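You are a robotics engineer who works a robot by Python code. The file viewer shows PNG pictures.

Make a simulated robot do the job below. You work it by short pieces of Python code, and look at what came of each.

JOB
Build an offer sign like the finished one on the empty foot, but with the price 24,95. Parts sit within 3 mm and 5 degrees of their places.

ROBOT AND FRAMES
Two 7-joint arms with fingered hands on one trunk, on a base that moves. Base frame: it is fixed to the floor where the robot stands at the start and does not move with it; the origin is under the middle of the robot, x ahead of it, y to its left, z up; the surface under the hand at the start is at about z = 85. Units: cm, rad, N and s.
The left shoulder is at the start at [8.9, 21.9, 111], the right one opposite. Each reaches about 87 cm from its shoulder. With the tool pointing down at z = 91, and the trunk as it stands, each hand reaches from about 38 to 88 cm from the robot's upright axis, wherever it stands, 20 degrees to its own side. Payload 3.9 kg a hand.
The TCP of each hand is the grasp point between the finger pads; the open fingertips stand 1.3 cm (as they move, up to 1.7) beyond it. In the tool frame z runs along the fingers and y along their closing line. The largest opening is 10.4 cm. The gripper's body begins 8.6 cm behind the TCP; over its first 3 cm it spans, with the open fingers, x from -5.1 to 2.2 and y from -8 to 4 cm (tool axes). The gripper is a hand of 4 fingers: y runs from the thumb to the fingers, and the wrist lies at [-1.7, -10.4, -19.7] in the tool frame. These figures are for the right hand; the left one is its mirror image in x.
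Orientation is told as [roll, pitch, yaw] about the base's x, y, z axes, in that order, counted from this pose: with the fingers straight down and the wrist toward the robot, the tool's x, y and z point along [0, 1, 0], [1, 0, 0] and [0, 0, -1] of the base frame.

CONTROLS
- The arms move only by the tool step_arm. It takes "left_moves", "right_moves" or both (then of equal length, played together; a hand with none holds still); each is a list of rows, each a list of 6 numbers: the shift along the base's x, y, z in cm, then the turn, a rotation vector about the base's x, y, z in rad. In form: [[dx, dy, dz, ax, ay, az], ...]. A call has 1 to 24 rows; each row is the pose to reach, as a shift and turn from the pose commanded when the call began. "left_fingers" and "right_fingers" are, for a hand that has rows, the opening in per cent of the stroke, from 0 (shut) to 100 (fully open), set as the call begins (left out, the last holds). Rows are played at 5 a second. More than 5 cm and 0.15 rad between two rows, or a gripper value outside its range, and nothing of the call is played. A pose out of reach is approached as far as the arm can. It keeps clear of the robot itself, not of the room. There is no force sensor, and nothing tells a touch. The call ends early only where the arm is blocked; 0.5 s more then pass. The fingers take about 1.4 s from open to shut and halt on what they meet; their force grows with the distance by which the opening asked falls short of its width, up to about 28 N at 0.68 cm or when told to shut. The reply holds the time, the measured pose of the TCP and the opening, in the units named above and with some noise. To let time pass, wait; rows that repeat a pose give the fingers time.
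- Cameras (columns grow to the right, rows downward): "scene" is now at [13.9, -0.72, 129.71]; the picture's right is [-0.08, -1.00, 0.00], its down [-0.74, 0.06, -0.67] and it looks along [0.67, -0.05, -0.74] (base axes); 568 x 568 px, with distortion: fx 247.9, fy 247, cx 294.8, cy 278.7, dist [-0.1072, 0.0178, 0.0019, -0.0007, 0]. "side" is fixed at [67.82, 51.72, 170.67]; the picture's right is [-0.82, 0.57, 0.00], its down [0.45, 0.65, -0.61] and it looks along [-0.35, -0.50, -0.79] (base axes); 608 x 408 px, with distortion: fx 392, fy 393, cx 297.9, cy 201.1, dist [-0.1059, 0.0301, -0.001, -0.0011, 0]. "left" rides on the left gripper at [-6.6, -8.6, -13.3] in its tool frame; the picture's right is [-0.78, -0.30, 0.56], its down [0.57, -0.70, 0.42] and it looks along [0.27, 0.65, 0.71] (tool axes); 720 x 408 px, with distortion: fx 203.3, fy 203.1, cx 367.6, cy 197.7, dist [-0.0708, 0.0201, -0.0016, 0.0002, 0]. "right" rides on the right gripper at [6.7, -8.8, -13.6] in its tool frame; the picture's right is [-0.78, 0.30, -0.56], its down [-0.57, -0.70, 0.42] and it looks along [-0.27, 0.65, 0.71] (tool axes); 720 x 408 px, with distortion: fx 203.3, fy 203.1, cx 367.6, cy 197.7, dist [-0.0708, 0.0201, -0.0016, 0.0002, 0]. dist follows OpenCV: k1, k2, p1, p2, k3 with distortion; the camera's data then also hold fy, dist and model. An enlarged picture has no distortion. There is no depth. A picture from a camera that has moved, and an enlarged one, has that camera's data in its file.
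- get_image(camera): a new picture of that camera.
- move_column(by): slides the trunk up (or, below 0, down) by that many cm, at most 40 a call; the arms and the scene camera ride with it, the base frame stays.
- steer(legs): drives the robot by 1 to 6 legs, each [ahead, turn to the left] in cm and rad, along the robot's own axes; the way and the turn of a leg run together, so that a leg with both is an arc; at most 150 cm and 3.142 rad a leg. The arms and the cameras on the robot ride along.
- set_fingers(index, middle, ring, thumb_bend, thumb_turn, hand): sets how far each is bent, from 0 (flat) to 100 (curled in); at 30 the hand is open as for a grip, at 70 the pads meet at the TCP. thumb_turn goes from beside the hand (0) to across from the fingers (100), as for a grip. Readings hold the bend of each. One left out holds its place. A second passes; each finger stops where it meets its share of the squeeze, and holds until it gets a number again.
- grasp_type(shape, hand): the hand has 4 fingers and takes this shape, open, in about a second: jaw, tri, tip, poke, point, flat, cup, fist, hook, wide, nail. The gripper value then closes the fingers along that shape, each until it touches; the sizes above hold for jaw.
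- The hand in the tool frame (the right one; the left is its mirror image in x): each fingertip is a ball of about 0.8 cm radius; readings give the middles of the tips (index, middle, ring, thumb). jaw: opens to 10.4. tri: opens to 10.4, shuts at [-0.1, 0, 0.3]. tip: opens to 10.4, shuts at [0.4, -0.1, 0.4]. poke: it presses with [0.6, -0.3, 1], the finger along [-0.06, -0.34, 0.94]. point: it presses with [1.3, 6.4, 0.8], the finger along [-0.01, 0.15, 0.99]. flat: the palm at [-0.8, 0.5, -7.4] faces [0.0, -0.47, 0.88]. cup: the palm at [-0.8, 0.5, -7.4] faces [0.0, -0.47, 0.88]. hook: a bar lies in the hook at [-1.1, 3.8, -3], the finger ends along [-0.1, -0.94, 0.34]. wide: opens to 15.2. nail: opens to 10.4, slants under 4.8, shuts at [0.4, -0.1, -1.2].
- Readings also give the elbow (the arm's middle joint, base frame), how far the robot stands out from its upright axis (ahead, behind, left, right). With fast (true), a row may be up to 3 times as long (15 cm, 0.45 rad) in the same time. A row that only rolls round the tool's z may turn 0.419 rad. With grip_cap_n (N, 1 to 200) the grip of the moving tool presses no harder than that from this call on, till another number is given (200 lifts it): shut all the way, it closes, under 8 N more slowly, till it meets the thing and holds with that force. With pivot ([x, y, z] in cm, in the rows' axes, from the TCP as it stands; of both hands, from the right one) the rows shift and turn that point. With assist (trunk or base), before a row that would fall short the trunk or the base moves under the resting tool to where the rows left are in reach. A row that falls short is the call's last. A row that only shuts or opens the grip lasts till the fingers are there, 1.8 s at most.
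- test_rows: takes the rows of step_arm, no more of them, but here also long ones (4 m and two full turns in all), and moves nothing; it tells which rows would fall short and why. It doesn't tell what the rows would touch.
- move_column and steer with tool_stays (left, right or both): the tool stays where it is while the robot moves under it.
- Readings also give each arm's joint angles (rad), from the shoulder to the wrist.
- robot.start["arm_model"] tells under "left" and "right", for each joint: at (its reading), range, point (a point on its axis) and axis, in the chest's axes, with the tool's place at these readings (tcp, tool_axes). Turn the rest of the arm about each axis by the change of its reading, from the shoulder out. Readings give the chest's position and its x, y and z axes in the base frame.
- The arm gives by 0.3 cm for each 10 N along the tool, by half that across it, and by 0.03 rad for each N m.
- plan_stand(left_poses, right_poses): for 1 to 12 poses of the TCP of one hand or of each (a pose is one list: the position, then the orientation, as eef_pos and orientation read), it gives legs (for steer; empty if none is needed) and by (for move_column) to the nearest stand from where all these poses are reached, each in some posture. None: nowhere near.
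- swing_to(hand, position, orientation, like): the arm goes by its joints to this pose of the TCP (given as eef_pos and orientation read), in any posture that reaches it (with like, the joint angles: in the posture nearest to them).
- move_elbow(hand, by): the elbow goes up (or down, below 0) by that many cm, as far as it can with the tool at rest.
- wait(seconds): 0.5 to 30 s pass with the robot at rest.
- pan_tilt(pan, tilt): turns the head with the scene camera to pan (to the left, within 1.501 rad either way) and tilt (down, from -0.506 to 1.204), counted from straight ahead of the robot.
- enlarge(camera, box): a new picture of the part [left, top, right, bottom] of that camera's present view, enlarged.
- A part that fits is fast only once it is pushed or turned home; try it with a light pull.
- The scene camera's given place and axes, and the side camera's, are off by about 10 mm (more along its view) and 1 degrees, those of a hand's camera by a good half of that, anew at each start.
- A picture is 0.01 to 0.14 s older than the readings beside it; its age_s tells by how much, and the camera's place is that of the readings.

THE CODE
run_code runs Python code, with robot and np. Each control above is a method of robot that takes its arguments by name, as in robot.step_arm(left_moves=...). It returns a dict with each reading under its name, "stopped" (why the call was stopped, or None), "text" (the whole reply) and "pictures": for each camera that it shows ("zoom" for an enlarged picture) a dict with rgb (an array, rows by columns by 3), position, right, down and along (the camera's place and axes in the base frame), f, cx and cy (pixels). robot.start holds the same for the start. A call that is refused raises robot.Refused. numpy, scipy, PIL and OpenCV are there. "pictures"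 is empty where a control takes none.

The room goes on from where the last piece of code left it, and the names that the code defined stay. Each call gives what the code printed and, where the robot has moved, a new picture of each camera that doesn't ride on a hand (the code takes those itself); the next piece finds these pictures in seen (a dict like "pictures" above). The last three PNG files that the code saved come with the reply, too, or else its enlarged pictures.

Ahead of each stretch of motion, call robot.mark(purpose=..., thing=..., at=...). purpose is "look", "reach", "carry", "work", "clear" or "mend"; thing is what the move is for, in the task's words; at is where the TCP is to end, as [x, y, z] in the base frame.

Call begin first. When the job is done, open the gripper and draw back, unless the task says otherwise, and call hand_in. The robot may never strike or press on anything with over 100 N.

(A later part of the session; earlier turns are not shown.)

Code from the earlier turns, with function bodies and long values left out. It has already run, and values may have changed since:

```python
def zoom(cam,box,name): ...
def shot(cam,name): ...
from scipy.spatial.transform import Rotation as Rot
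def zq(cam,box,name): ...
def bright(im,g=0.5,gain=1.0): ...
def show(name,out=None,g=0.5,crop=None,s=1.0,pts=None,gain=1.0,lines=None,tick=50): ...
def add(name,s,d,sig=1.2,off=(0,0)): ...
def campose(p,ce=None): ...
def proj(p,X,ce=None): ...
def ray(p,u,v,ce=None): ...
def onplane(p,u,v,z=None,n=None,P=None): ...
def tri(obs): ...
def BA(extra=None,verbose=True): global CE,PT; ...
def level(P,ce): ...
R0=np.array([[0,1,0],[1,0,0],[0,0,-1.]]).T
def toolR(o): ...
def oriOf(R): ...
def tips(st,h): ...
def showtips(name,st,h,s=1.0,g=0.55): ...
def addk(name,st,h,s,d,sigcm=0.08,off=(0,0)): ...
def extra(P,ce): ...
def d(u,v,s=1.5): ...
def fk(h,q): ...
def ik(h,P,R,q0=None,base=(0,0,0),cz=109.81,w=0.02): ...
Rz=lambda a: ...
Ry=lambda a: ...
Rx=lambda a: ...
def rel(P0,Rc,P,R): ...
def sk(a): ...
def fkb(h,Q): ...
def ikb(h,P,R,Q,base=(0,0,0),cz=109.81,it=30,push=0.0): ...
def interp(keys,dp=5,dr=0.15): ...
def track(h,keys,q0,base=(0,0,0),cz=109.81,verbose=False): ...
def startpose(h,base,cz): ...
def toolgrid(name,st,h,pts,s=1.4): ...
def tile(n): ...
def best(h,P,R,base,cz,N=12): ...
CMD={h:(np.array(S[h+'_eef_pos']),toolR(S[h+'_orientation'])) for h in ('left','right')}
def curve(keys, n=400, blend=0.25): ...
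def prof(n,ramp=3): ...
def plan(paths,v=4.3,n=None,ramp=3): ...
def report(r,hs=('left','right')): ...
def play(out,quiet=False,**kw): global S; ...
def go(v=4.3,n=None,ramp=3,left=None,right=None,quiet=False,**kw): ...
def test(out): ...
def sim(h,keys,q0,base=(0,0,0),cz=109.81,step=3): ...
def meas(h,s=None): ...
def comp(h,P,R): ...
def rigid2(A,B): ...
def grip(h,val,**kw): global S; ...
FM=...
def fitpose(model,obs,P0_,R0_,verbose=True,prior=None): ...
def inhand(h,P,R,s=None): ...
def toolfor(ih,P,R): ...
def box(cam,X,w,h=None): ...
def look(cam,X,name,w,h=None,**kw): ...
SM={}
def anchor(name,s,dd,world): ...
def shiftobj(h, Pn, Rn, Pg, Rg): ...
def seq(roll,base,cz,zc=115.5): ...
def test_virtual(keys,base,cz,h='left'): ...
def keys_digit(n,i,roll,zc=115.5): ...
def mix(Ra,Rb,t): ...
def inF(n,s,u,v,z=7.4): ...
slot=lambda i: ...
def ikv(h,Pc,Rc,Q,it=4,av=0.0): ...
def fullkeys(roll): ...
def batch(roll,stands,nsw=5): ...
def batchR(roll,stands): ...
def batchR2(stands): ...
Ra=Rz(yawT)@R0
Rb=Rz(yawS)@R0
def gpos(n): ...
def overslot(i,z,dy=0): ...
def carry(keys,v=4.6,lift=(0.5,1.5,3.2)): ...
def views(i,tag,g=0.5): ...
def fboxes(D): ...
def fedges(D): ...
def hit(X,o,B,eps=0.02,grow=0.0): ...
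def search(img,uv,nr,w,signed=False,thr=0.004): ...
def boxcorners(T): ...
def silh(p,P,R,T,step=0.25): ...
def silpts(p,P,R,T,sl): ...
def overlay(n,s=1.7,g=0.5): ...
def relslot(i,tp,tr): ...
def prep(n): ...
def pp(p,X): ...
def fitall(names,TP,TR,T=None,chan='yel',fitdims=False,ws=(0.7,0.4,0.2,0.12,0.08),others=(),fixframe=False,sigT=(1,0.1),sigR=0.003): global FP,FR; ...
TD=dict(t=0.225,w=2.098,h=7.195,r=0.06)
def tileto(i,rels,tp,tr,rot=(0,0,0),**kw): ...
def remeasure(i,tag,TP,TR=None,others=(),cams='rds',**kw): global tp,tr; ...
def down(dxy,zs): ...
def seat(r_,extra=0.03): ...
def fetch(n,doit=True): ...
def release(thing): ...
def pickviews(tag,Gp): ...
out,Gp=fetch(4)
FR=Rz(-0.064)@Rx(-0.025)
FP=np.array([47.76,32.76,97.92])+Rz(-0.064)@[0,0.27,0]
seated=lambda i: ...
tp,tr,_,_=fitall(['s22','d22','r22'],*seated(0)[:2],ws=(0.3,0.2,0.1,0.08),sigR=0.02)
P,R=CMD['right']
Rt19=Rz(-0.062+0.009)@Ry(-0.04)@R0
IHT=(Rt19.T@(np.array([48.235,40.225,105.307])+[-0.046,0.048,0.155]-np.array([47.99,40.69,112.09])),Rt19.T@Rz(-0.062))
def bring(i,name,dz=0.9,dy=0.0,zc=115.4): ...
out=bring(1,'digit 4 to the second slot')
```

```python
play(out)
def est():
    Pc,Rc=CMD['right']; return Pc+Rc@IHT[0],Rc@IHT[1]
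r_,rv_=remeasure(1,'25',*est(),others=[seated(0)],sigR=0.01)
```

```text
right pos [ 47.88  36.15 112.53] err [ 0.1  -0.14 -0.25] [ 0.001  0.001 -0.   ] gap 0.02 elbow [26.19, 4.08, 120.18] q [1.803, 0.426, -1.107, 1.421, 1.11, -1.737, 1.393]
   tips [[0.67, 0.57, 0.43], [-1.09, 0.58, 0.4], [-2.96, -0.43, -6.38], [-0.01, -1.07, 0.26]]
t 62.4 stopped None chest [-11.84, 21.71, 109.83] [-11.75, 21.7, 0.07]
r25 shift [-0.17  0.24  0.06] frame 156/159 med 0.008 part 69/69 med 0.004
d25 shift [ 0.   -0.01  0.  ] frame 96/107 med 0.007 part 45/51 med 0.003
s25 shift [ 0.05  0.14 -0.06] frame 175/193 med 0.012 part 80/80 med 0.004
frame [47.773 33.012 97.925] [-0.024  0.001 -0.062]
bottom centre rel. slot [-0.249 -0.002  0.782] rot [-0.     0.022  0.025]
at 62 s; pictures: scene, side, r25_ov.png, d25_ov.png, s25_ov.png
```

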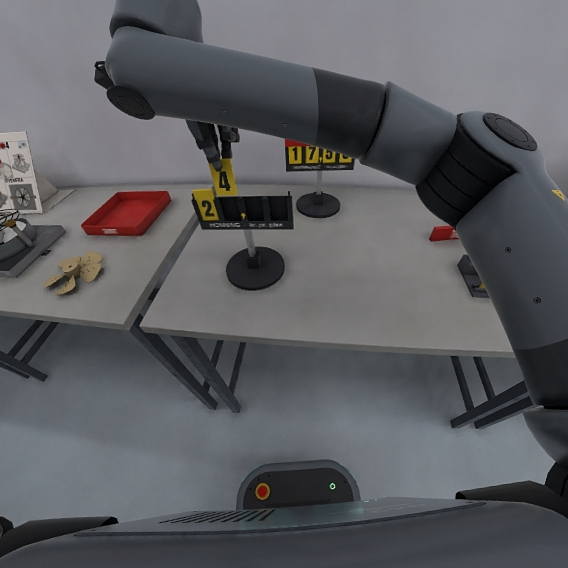

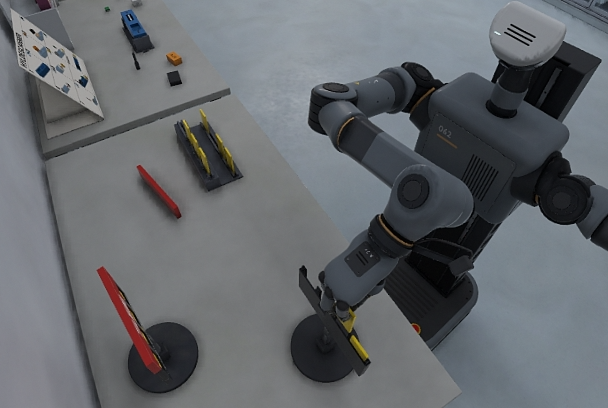

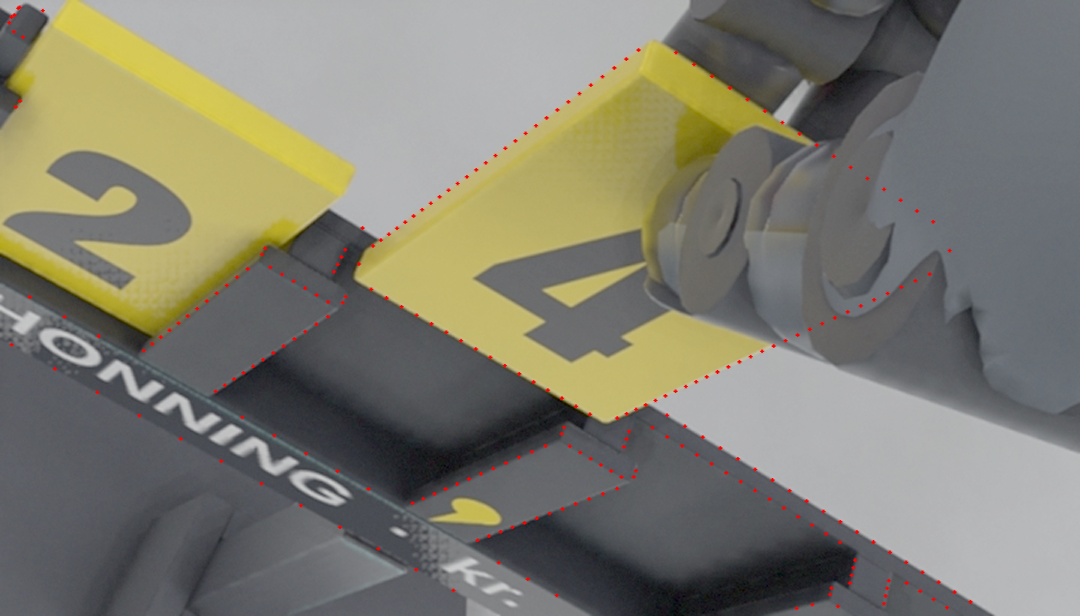

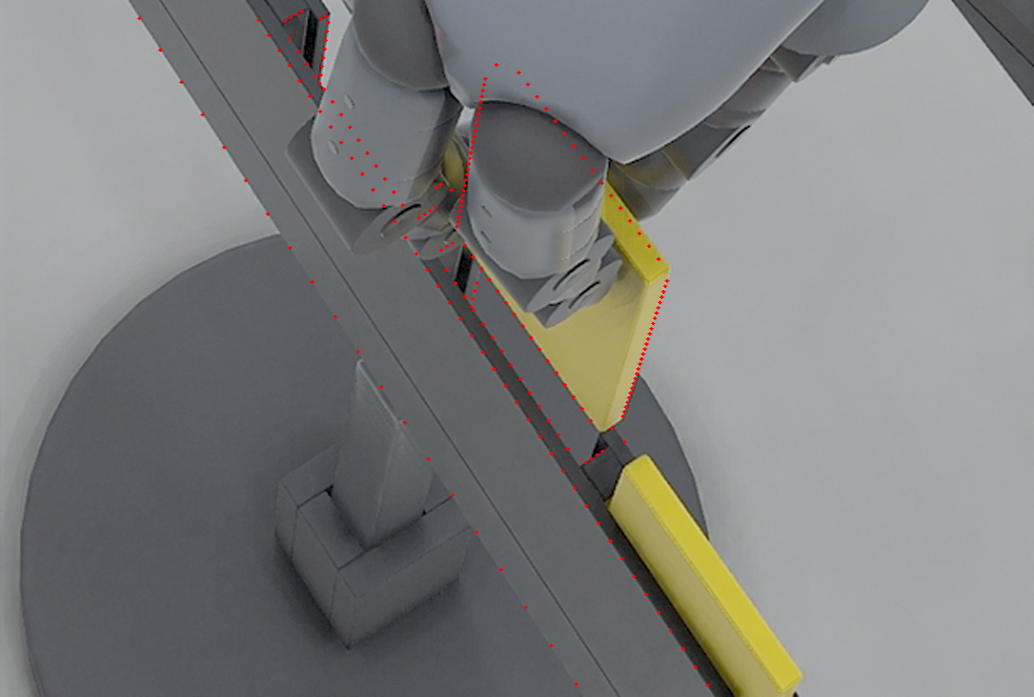

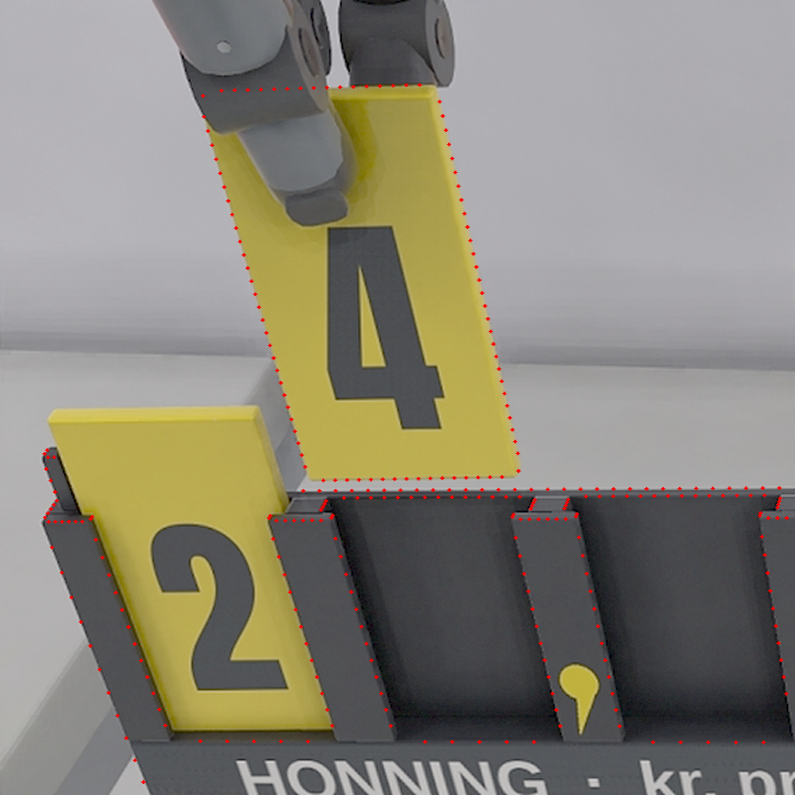

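```python
def down(dxy,zs):
    P,R=CMD['right']; return play({'right':[(P+FR@[dxy[0],dxy[1],-z],R) for z in zs]})
tileto(1,[(0,0,0.25)],tp,tr,n=3)
r_,rv_=remeasure(1,'26',slot(1)+[0,0,0.25],others=[seated(0)],ws=(0.3,0.15,0.08),sigR=0.01)
```

```text
right pos [ 47.81  36.14 112.16] err [-0.08 -0.12 -0.09] [0.001 0.002 0.004] gap 0.02 elbow [26.1, 4.12, 119.89] q [1.796, 0.428, -1.121, 1.44, 1.084, -1.738, 1.428]
   tips [[0.67, 0.57, 0.43], [-1.09, 0.58, 0.4], [-2.96, -0.43, -6.38], [-0.01, -1.07, 0.26]]
t 63.3 stopped None chest [-11.85, 21.7, 109.83] [-11.75, 21.7, 0.07]
r26 shift [-0.26  0.29  0.01] frame 140/143 med 0.008 part 69/69 med 0.003
d26 shift [ 0.   -0.01  0.  ] frame 92/99 med 0.005 part 45/51 med 0.002
s26 shift [ 0.03  0.12 -0.06] frame 149/165 med 0.011 part 80/80 med 0.003
frame [47.776 33.025 97.926] [-0.024  0.001 -0.062]
bottom centre rel. slot [-0.007 -0.012  0.325] rot [ 0.001 -0.002  0.003]
at 63 s; pictures: scene, side, r26_ov.png, d26_ov.png, s26_ov.png
```

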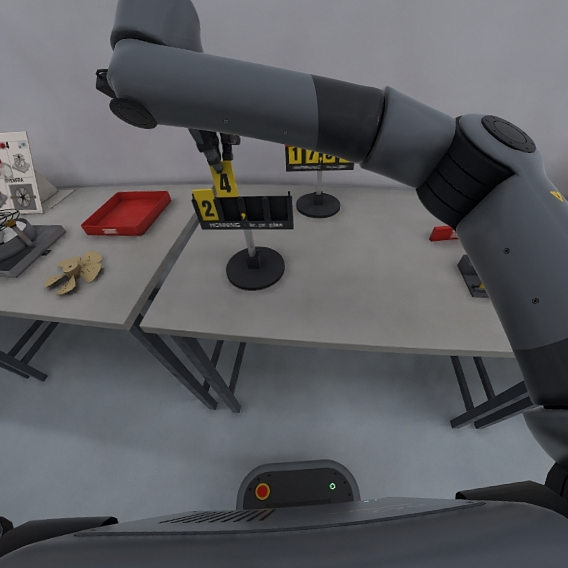

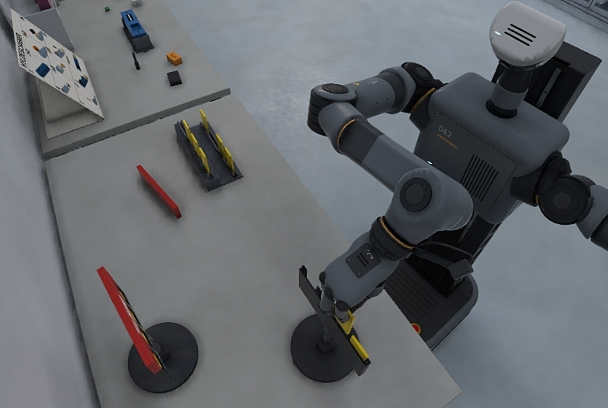

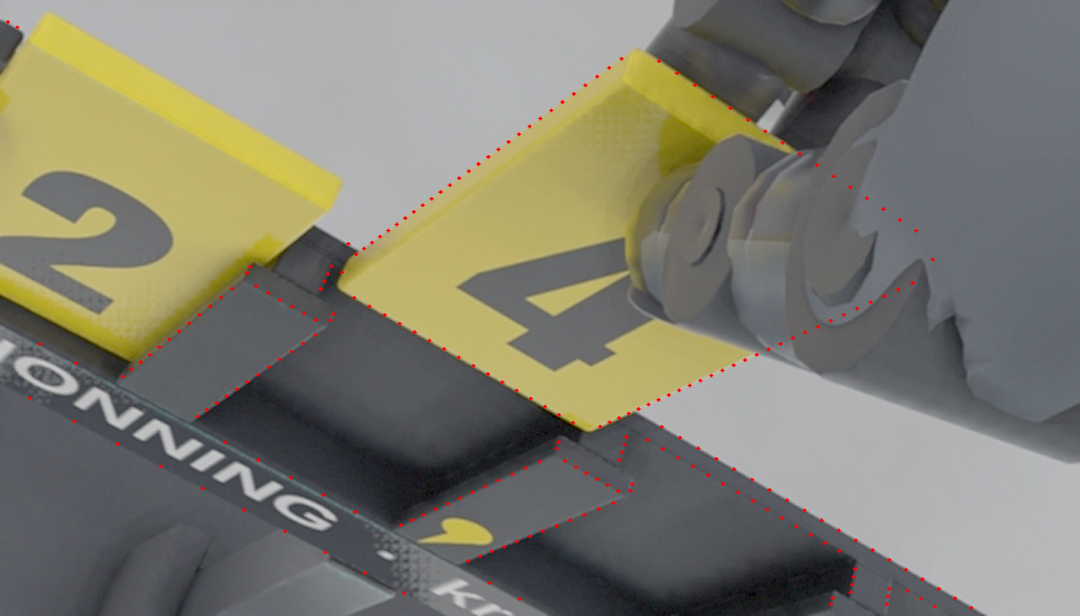

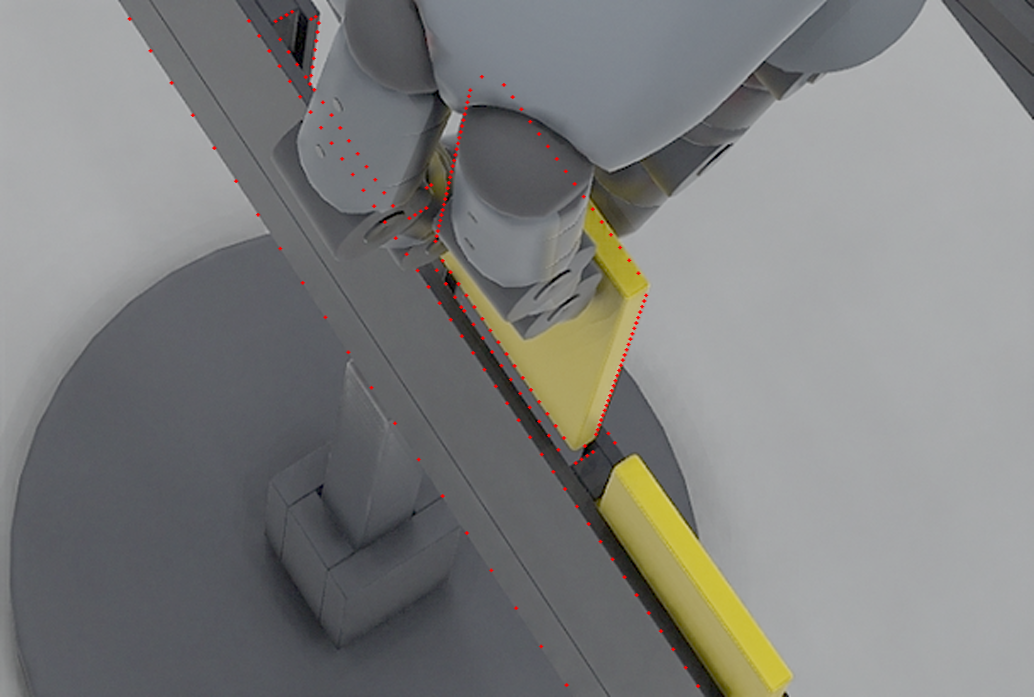

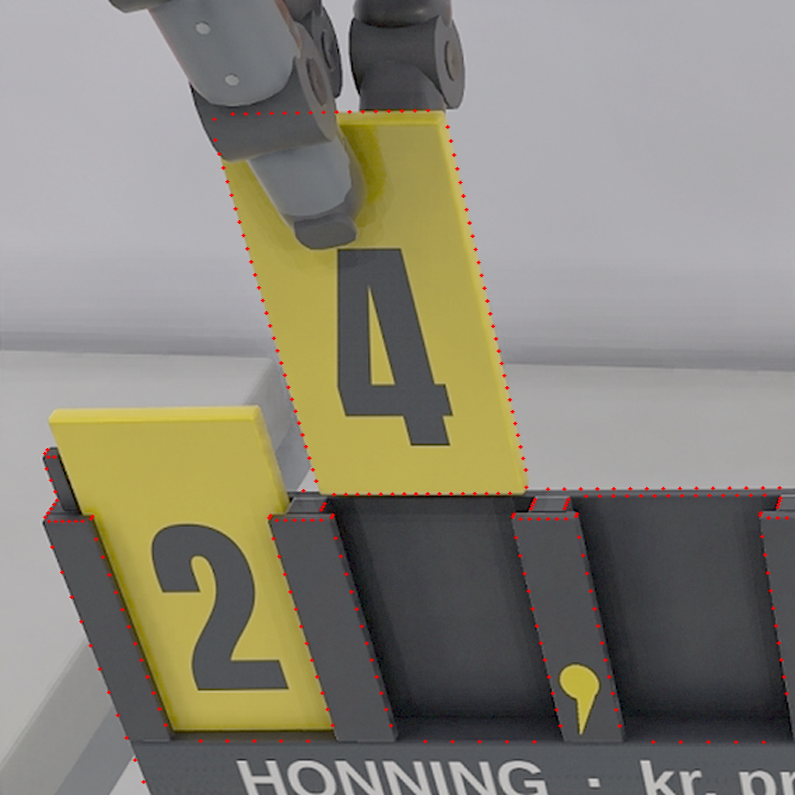

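```python
def insert(i,tag,r_,others):
    down((-r_[0],-r_[1]),np.array([0.1,0.33,0.65,1.0])*(r_[2]+0.9))
    r2,rv2=remeasure(i,tag+'a',slot(i)+[0,0,-0.85],others=others,ws=(0.6,0.3,0.12,0.08),sigR=0.01)
    if r2[2]<-0.65 and np.abs(rv2).max()<0.02 and np.abs(r2[:2]).max()<0.12:
        seat(r2,0.08); return remeasure(i,tag+'b',slot(i)-FR[:,2]*5.15,others=others,ws=(0.4,0.2,0.1,0.08),sigR=0.01)
    print('NOT IN'); return r2,rv2
r_,rv_=insert(1,'27',r_,[seated(0)])
```

```text
right pos [ 47.82  36.13 111.44] err [-0.08 -0.12  0.42] [ 0.007 -0.007  0.002] gap 0.02 elbow [26.43, 3.46, 119.78] q [1.794, 0.436, -1.141, 1.459, 1.087, -1.721, 1.449]
   tips [[0.78, 0.52, 0.42], [-1.09, 0.58, 0.4], [-2.96, -0.43, -6.38], [-0.01, -1.07, 0.26]]
t 64.4 stopped None chest [-12.06, 21.43, 109.72] [-11.75, 21.7, 0.068]
r27a shift [-0.28  0.21  0.11] frame 133/137 med 0.006 part 68/68 med 0.003
d27a shift [ 0.   -0.01  0.  ] frame 73/81 med 0.005 part 49/49 med 0.003
s27a shift [ 0.07  0.14 -0.07] frame 148/166 med 0.010 part 77/77 med 0.004
frame [47.771 33.119 97.928] [-0.035 -0.001 -0.063]
bottom centre rel. slot [ 0.007  0.233 -0.175] rot [ 0.088 -0.015  0.01 ]
NOT IN
at 64 s; pictures: scene, side, r27a_ov.png, d27a_ov.png, s27a_ov.png
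```

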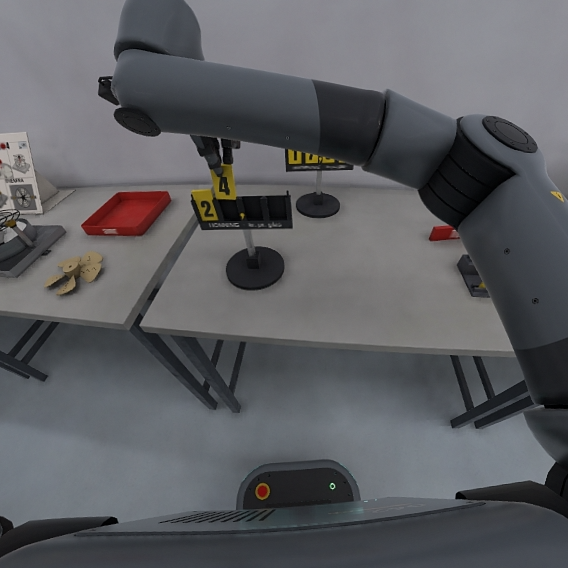

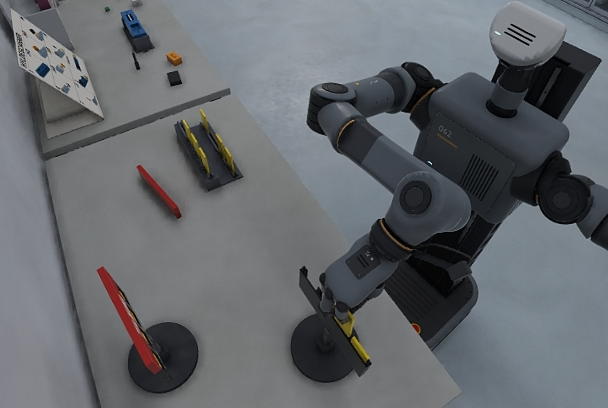

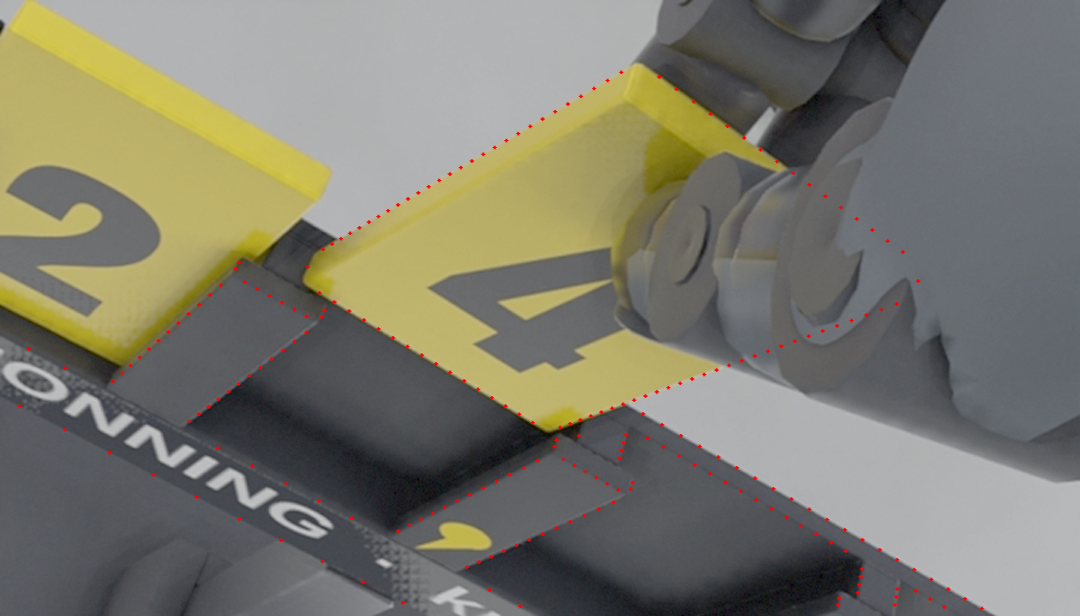

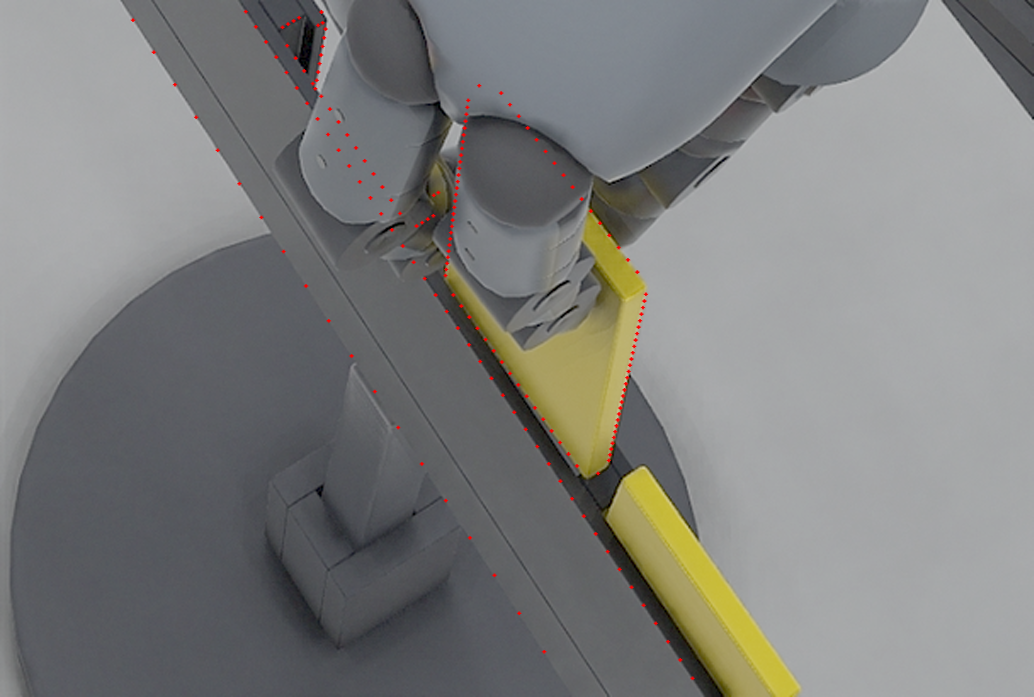

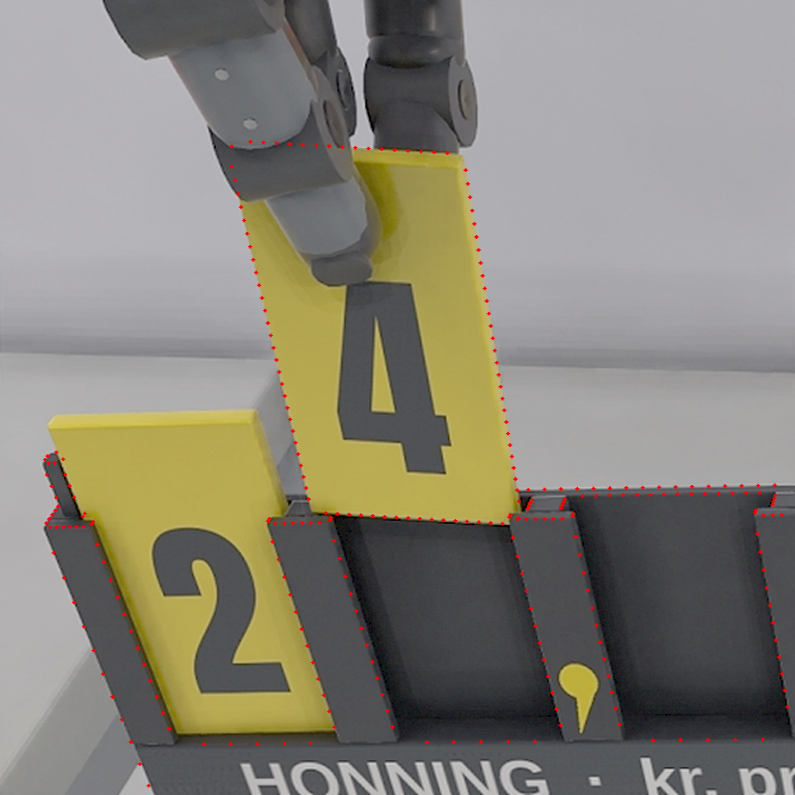

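```python
robot.mark(purpose='mend',thing='digit 4, caught on the divider',at=[float(x) for x in CMD['right'][0]+[0,0,-4.6]])
down((0,0),(-0.35,-0.7,-0.85))
FR=Rz(-0.062)@Rx(-0.026); FP=np.array([47.776,33.035,97.926])
r_,rv_=remeasure(1,'28',slot(1)+FR@[0,0.35,0.15],FR@Rx(0.07),others=[seated(0)],sigR=0.01)
```

```text
right pos [ 47.98  36.28 111.73] err [ 0.08  0.   -0.14] [ 0.002 -0.     0.004] gap 0.02 elbow [26.01, 3.8, 119.96] q [1.801, 0.431, -1.138, 1.447, 1.094, -1.726, 1.438]
   tips [[0.78, 0.52, 0.42], [-1.09, 0.58, 0.4], [-2.96, -0.43, -6.38], [-0.01, -1.07, 0.26]]
t 65.3 stopped None chest [-11.95, 21.73, 109.71] [-11.75, 21.7, 0.07]
r28 shift [-0.18  0.15  0.11] frame 143/148 med 0.007 part 69/69 med 0.005
d28 shift [ 0. -0.  0.] frame 72/79 med 0.004 part 50/51 med 0.005
s28 shift [ 0.02  0.13 -0.05] frame 145/158 med 0.009 part 78/78 med 0.002
frame [47.775 33.074 97.929] [-0.031 -0.001 -0.062]
bottom centre rel. slot [-0.005  0.18  -0.079] rot [ 0.037 -0.001  0.01 ]
at 65 s; pictures: scene, side, r28_ov.png, d28_ov.png, s28_ov.png
```

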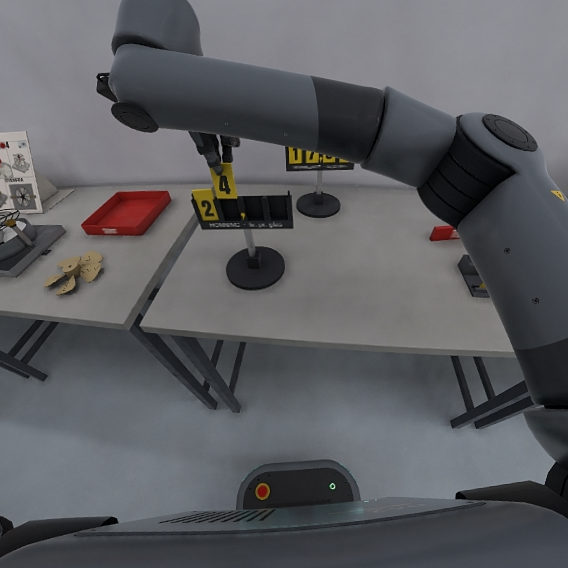

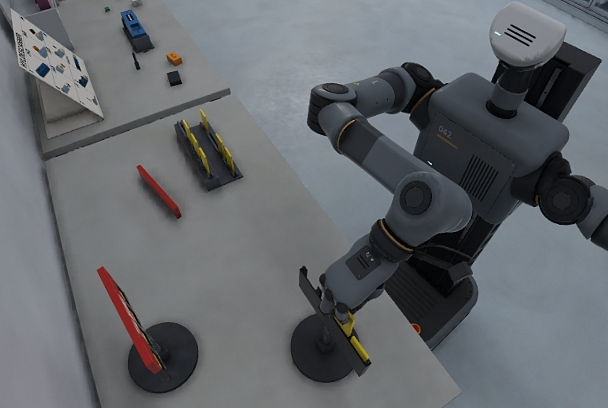

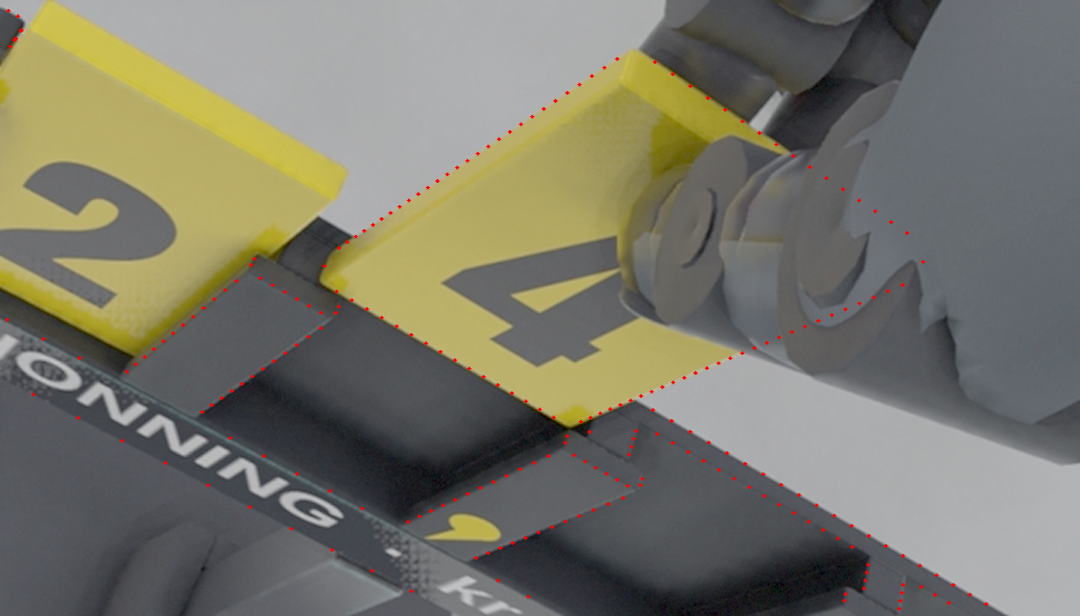

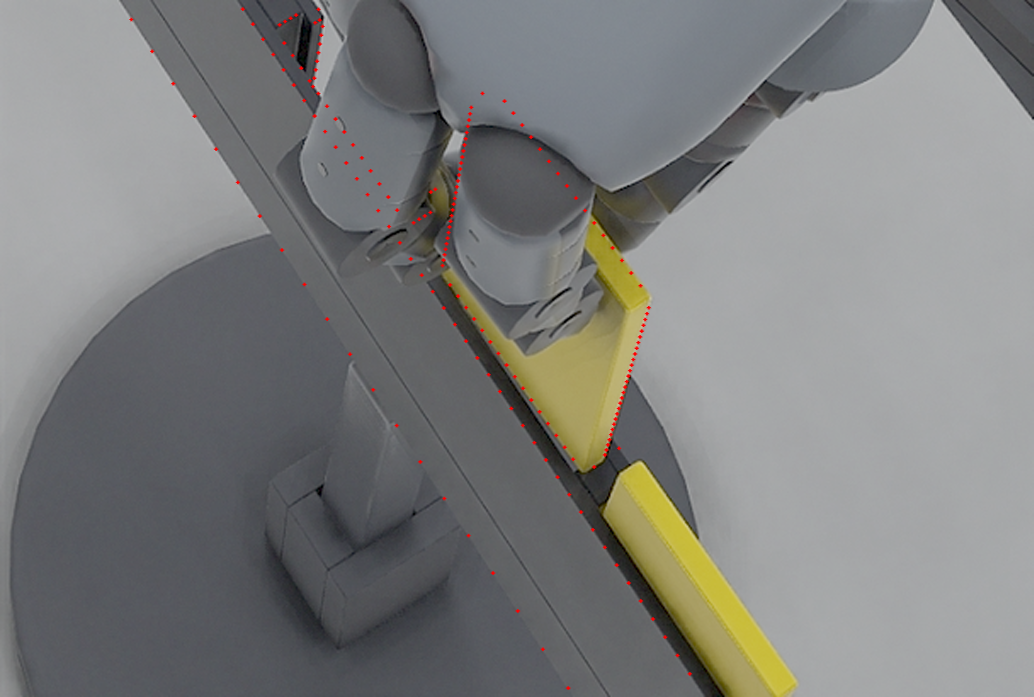

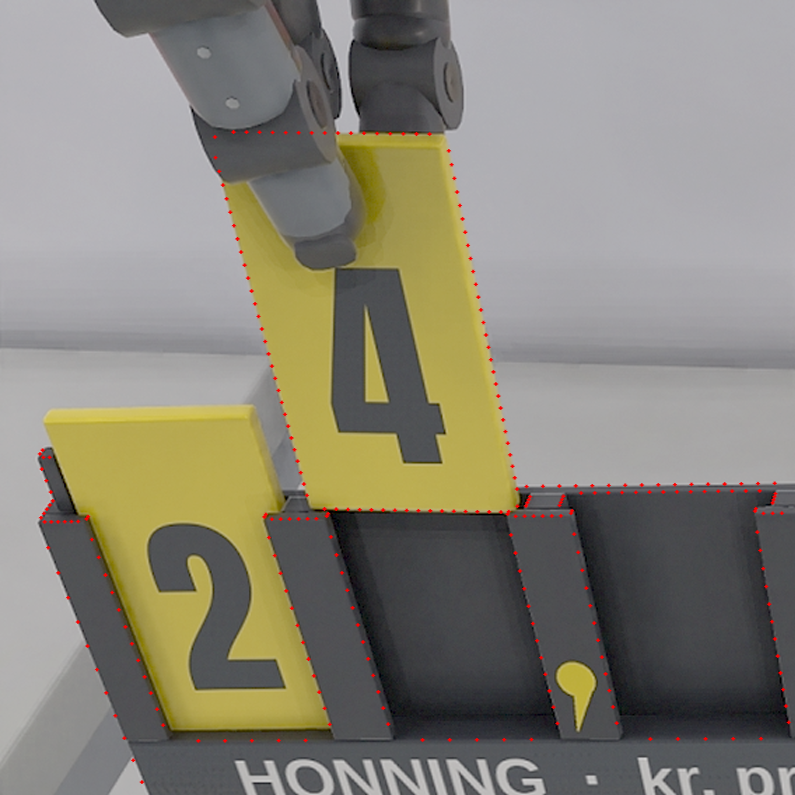

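```python
P,R=CMD['right']
play({'right':[(P+FR@np.array(v),R) for v in ([0,-0.05,0.12],[0,-0.22,0.17],[0,-0.25,0.08])]})
r_,rv_=remeasure(1,'29',slot(1)+FR@[0,0,0.05],FR@Rx(0.02),others=[seated(0)],ws=(0.4,0.2,0.1,0.08),sigR=0.01)
```

```text
right pos [ 47.89  36.08 111.96] err [0.01 0.05 0.  ] [ 0.002 -0.001  0.004] gap 0.02 elbow [26.37, 3.7, 119.98] q [1.799, 0.438, -1.133, 1.452, 1.096, -1.731, 1.435]
   tips [[0.78, 0.52, 0.42], [-1.09, 0.58, 0.4], [-2.96, -0.43, -6.38], [-0.01, -1.07, 0.26]]
t 66.3 stopped None chest [-11.95, 21.74, 109.72] [-11.75, 21.7, 0.07]
r29 shift [-0.27  0.21  0.12] frame 141/144 med 0.009 part 69/69 med 0.005
d29 shift [ 0.   -0.01  0.  ] frame 83/94 med 0.005 part 45/52 med 0.001
s29 shift [ 0.06  0.15 -0.06] frame 139/156 med 0.009 part 79/79 med 0.003
frame [47.777 33.055 97.931] [-0.031 -0.001 -0.063]
bottom centre rel. slot [-0.017 -0.113  0.137] rot [0.033 0.002 0.009]
at 66 s; pictures: scene, side, r29_ov.png, d29_ov.png, s29_ov.png
```

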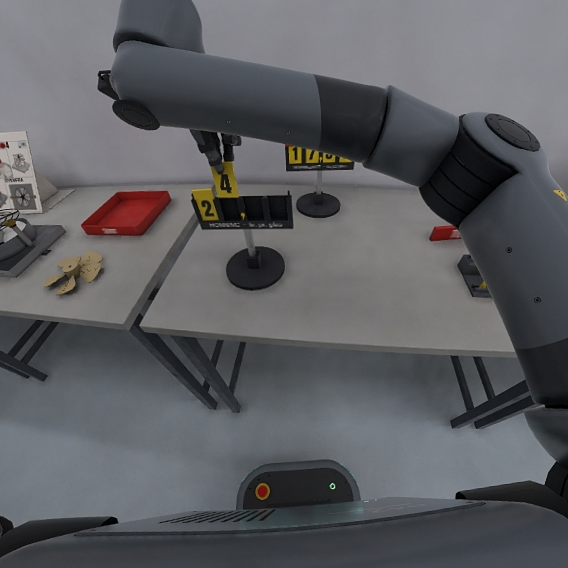

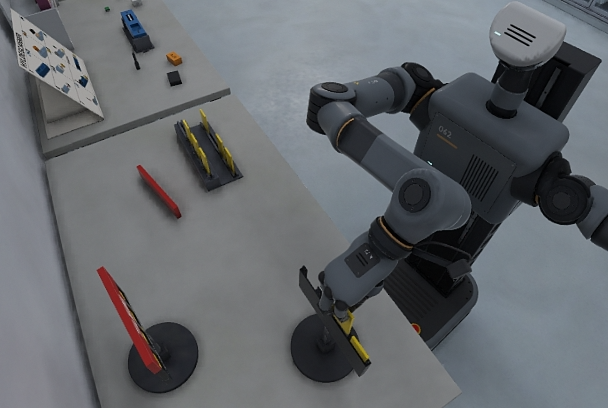

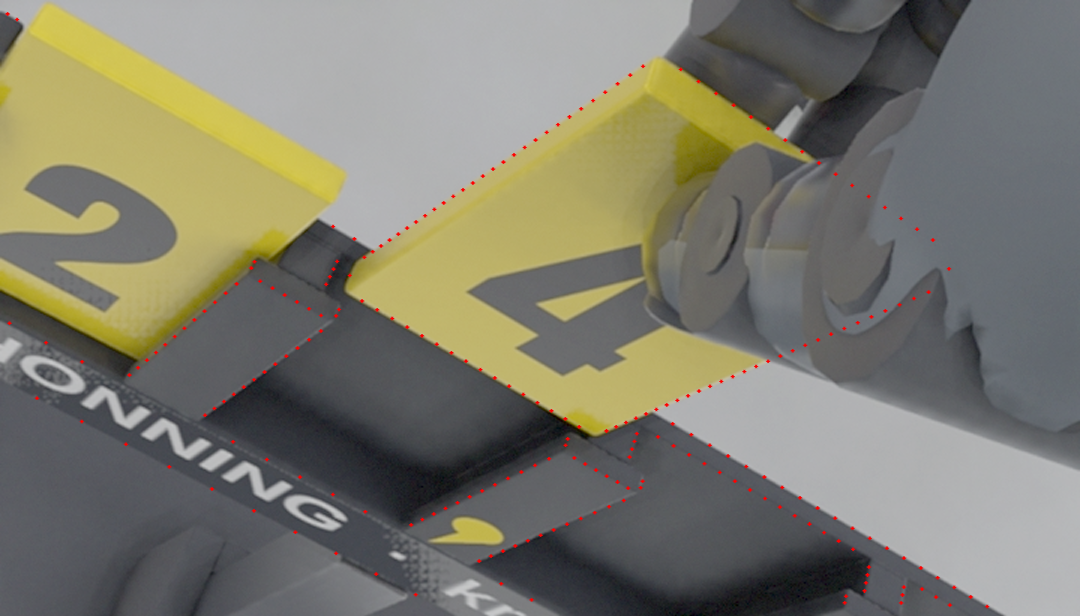

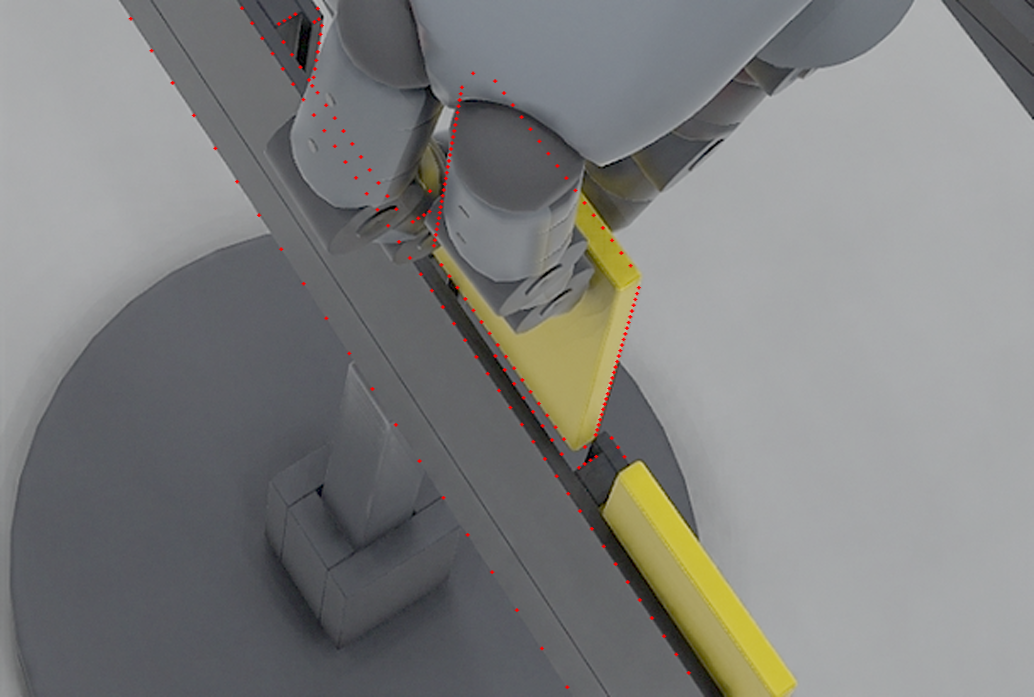

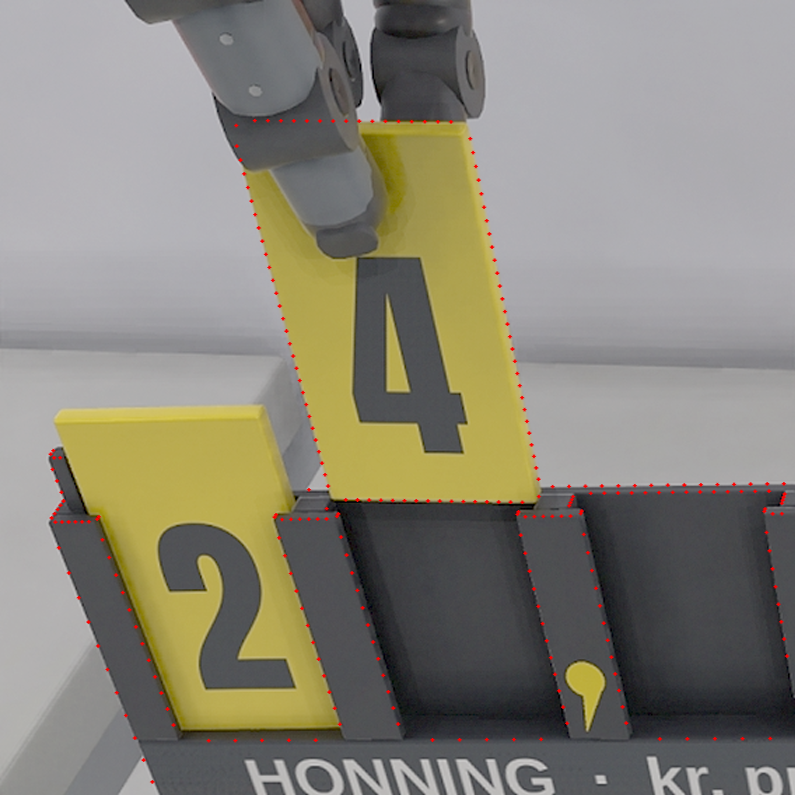

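```python
P,R=CMD['right']
play({'right':[(P+FR@np.array(v),R) for v in ([0.01,0.09,0],[0.01,0.09,-0.06],[0.01,0.09,-0.15],[0.01,0.08,-0.27],[0.01,0.06,-0.42])]})
r_,rv_=remeasure(1,'30',slot(1)+FR@[0,0,-0.25],FR@Rx(0.03),others=[seated(0)],ws=(0.4,0.2,0.1,0.08),sigR=0.01)
```

```text
right pos [ 48.08  35.99 111.54] err [ 0.18 -0.09  0.  ] [0.002 0.001 0.004] gap 0.02 elbow [26.13, 3.61, 119.58] q [1.791, 0.442, -1.136, 1.457, 1.089, -1.724, 1.436]
   tips [[0.78, 0.52, 0.42], [-1.09, 0.58, 0.4], [-2.96, -0.43, -6.38], [-0.01, -1.07, 0.26]]
t 67.6 stopped None chest [-11.95, 21.73, 109.72] [-11.75, 21.7, 0.07]
r30 shift [-0.19  0.29  0.05] frame 135/139 med 0.007 part 68/68 med 0.004
d30 shift [ 0.   -0.01  0.  ] frame 93/98 med 0.004 part 30/35 med 0.003
s30 shift [ 0.05  0.12 -0.07] frame 122/141 med 0.012 part 75/75 med 0.002
frame [47.807 32.893 97.932] [-0.016  0.003 -0.063]
bottom centre rel. slot [ 0.022 -0.044 -0.331] rot [-0.01  -0.005 -0.01 ]
at 68 s; pictures: scene, side, r30_ov.png, d30_ov.png, s30_ov.png
```

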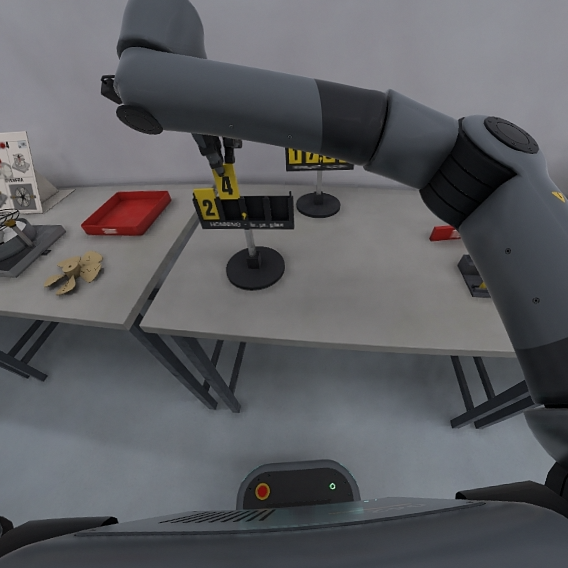

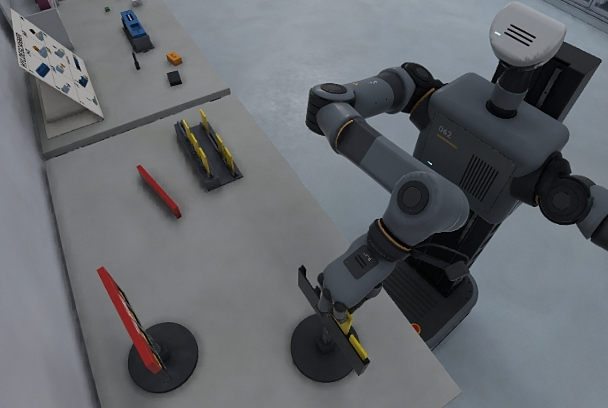

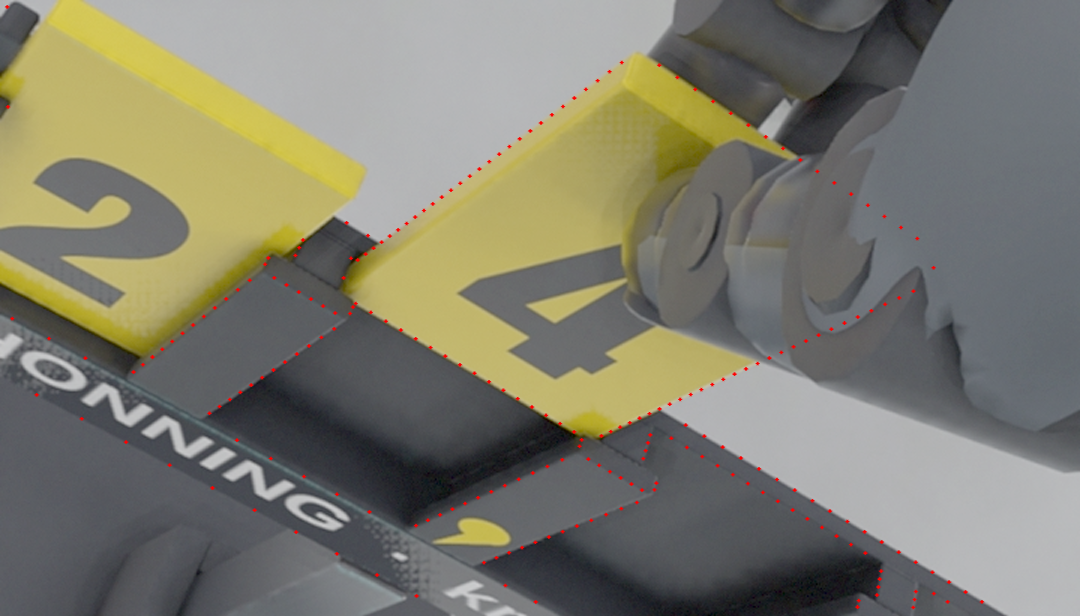

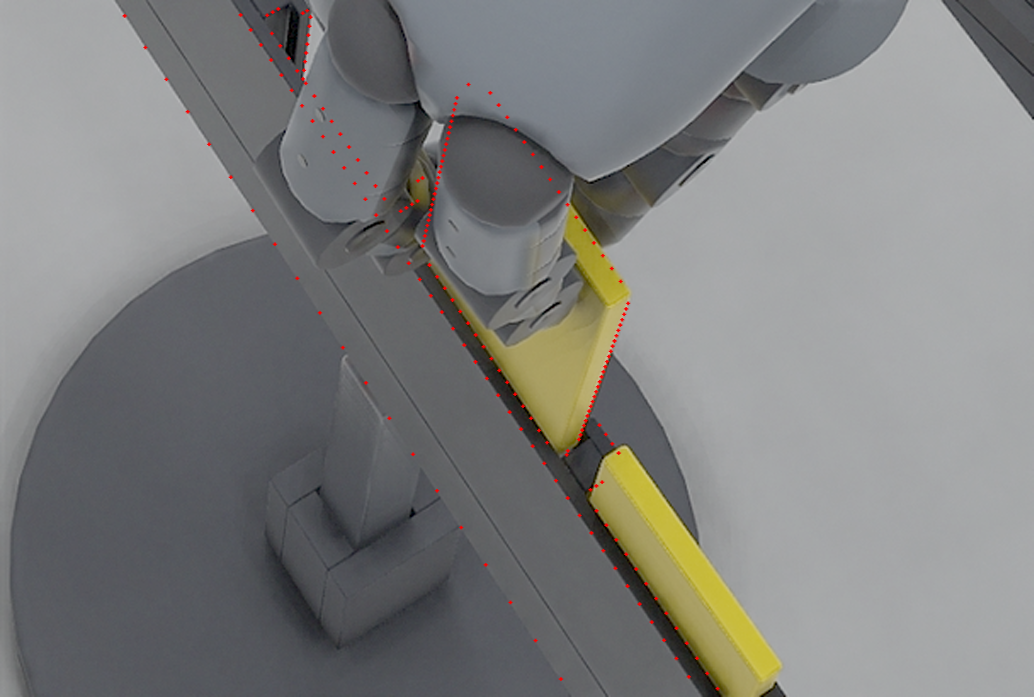

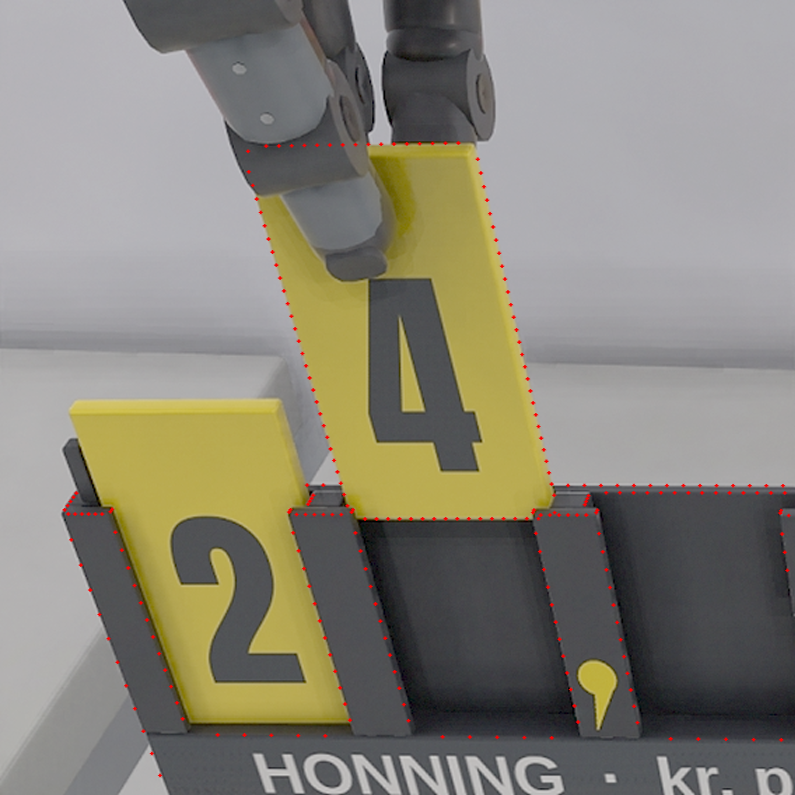

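```python
robot.mark(purpose='carry',thing='digit 4 to the second slot',at=[float(x) for x in CMD['right'][0]+[0,0,-4.9]])
L=5.195+r_[2]+0.05
down((-0.03,0.0),L*np.array([0.08,0.25,0.47,0.69,0.87,0.97,1.0]))
r_,rv_=remeasure(1,'31',slot(1)-FR[:,2]*5.15,others=[seated(0)],ws=(0.4,0.2,0.1,0.08),sigR=0.01)
```

```text
right pos [ 47.94  35.79 106.57] err [ 0.09 -0.21 -0.05] [0.002 0.001 0.004] gap 0.06 elbow [27.11, 2.79, 117.23] q [1.703, 0.45, -1.175, 1.543, 1.028, -1.696, 1.501]
   tips [[0.64, 0.61, 0.43], [-1.14, 0.56, 0.4], [-2.96, -0.43, -6.38], [-0.06, -0.98, 0.22]]
t 70.1 stopped None chest [-11.95, 21.74, 109.72] [-11.75, 21.7, 0.07]
r31 shift [-0.24  0.3   0.01] frame 56/63 med 0.011 part 31/31 med 0.003
d31 shift [ 0.   -0.01  0.  ] frame 60/80 med 0.008 part 14/14 med 0.006
s31 shift [ 0.02  0.07 -0.06] frame 127/161 med 0.012 part 35/35 med 0.005
frame [47.725 32.915 97.932] [-0.012 -0.003 -0.066]
bottom centre rel. slot [-0.073 -0.033 -5.149] rot [-0.007  0.002 -0.007]
at 70 s; pictures: scene, side, r31_ov.png, d31_ov.png, s31_ov.png
```

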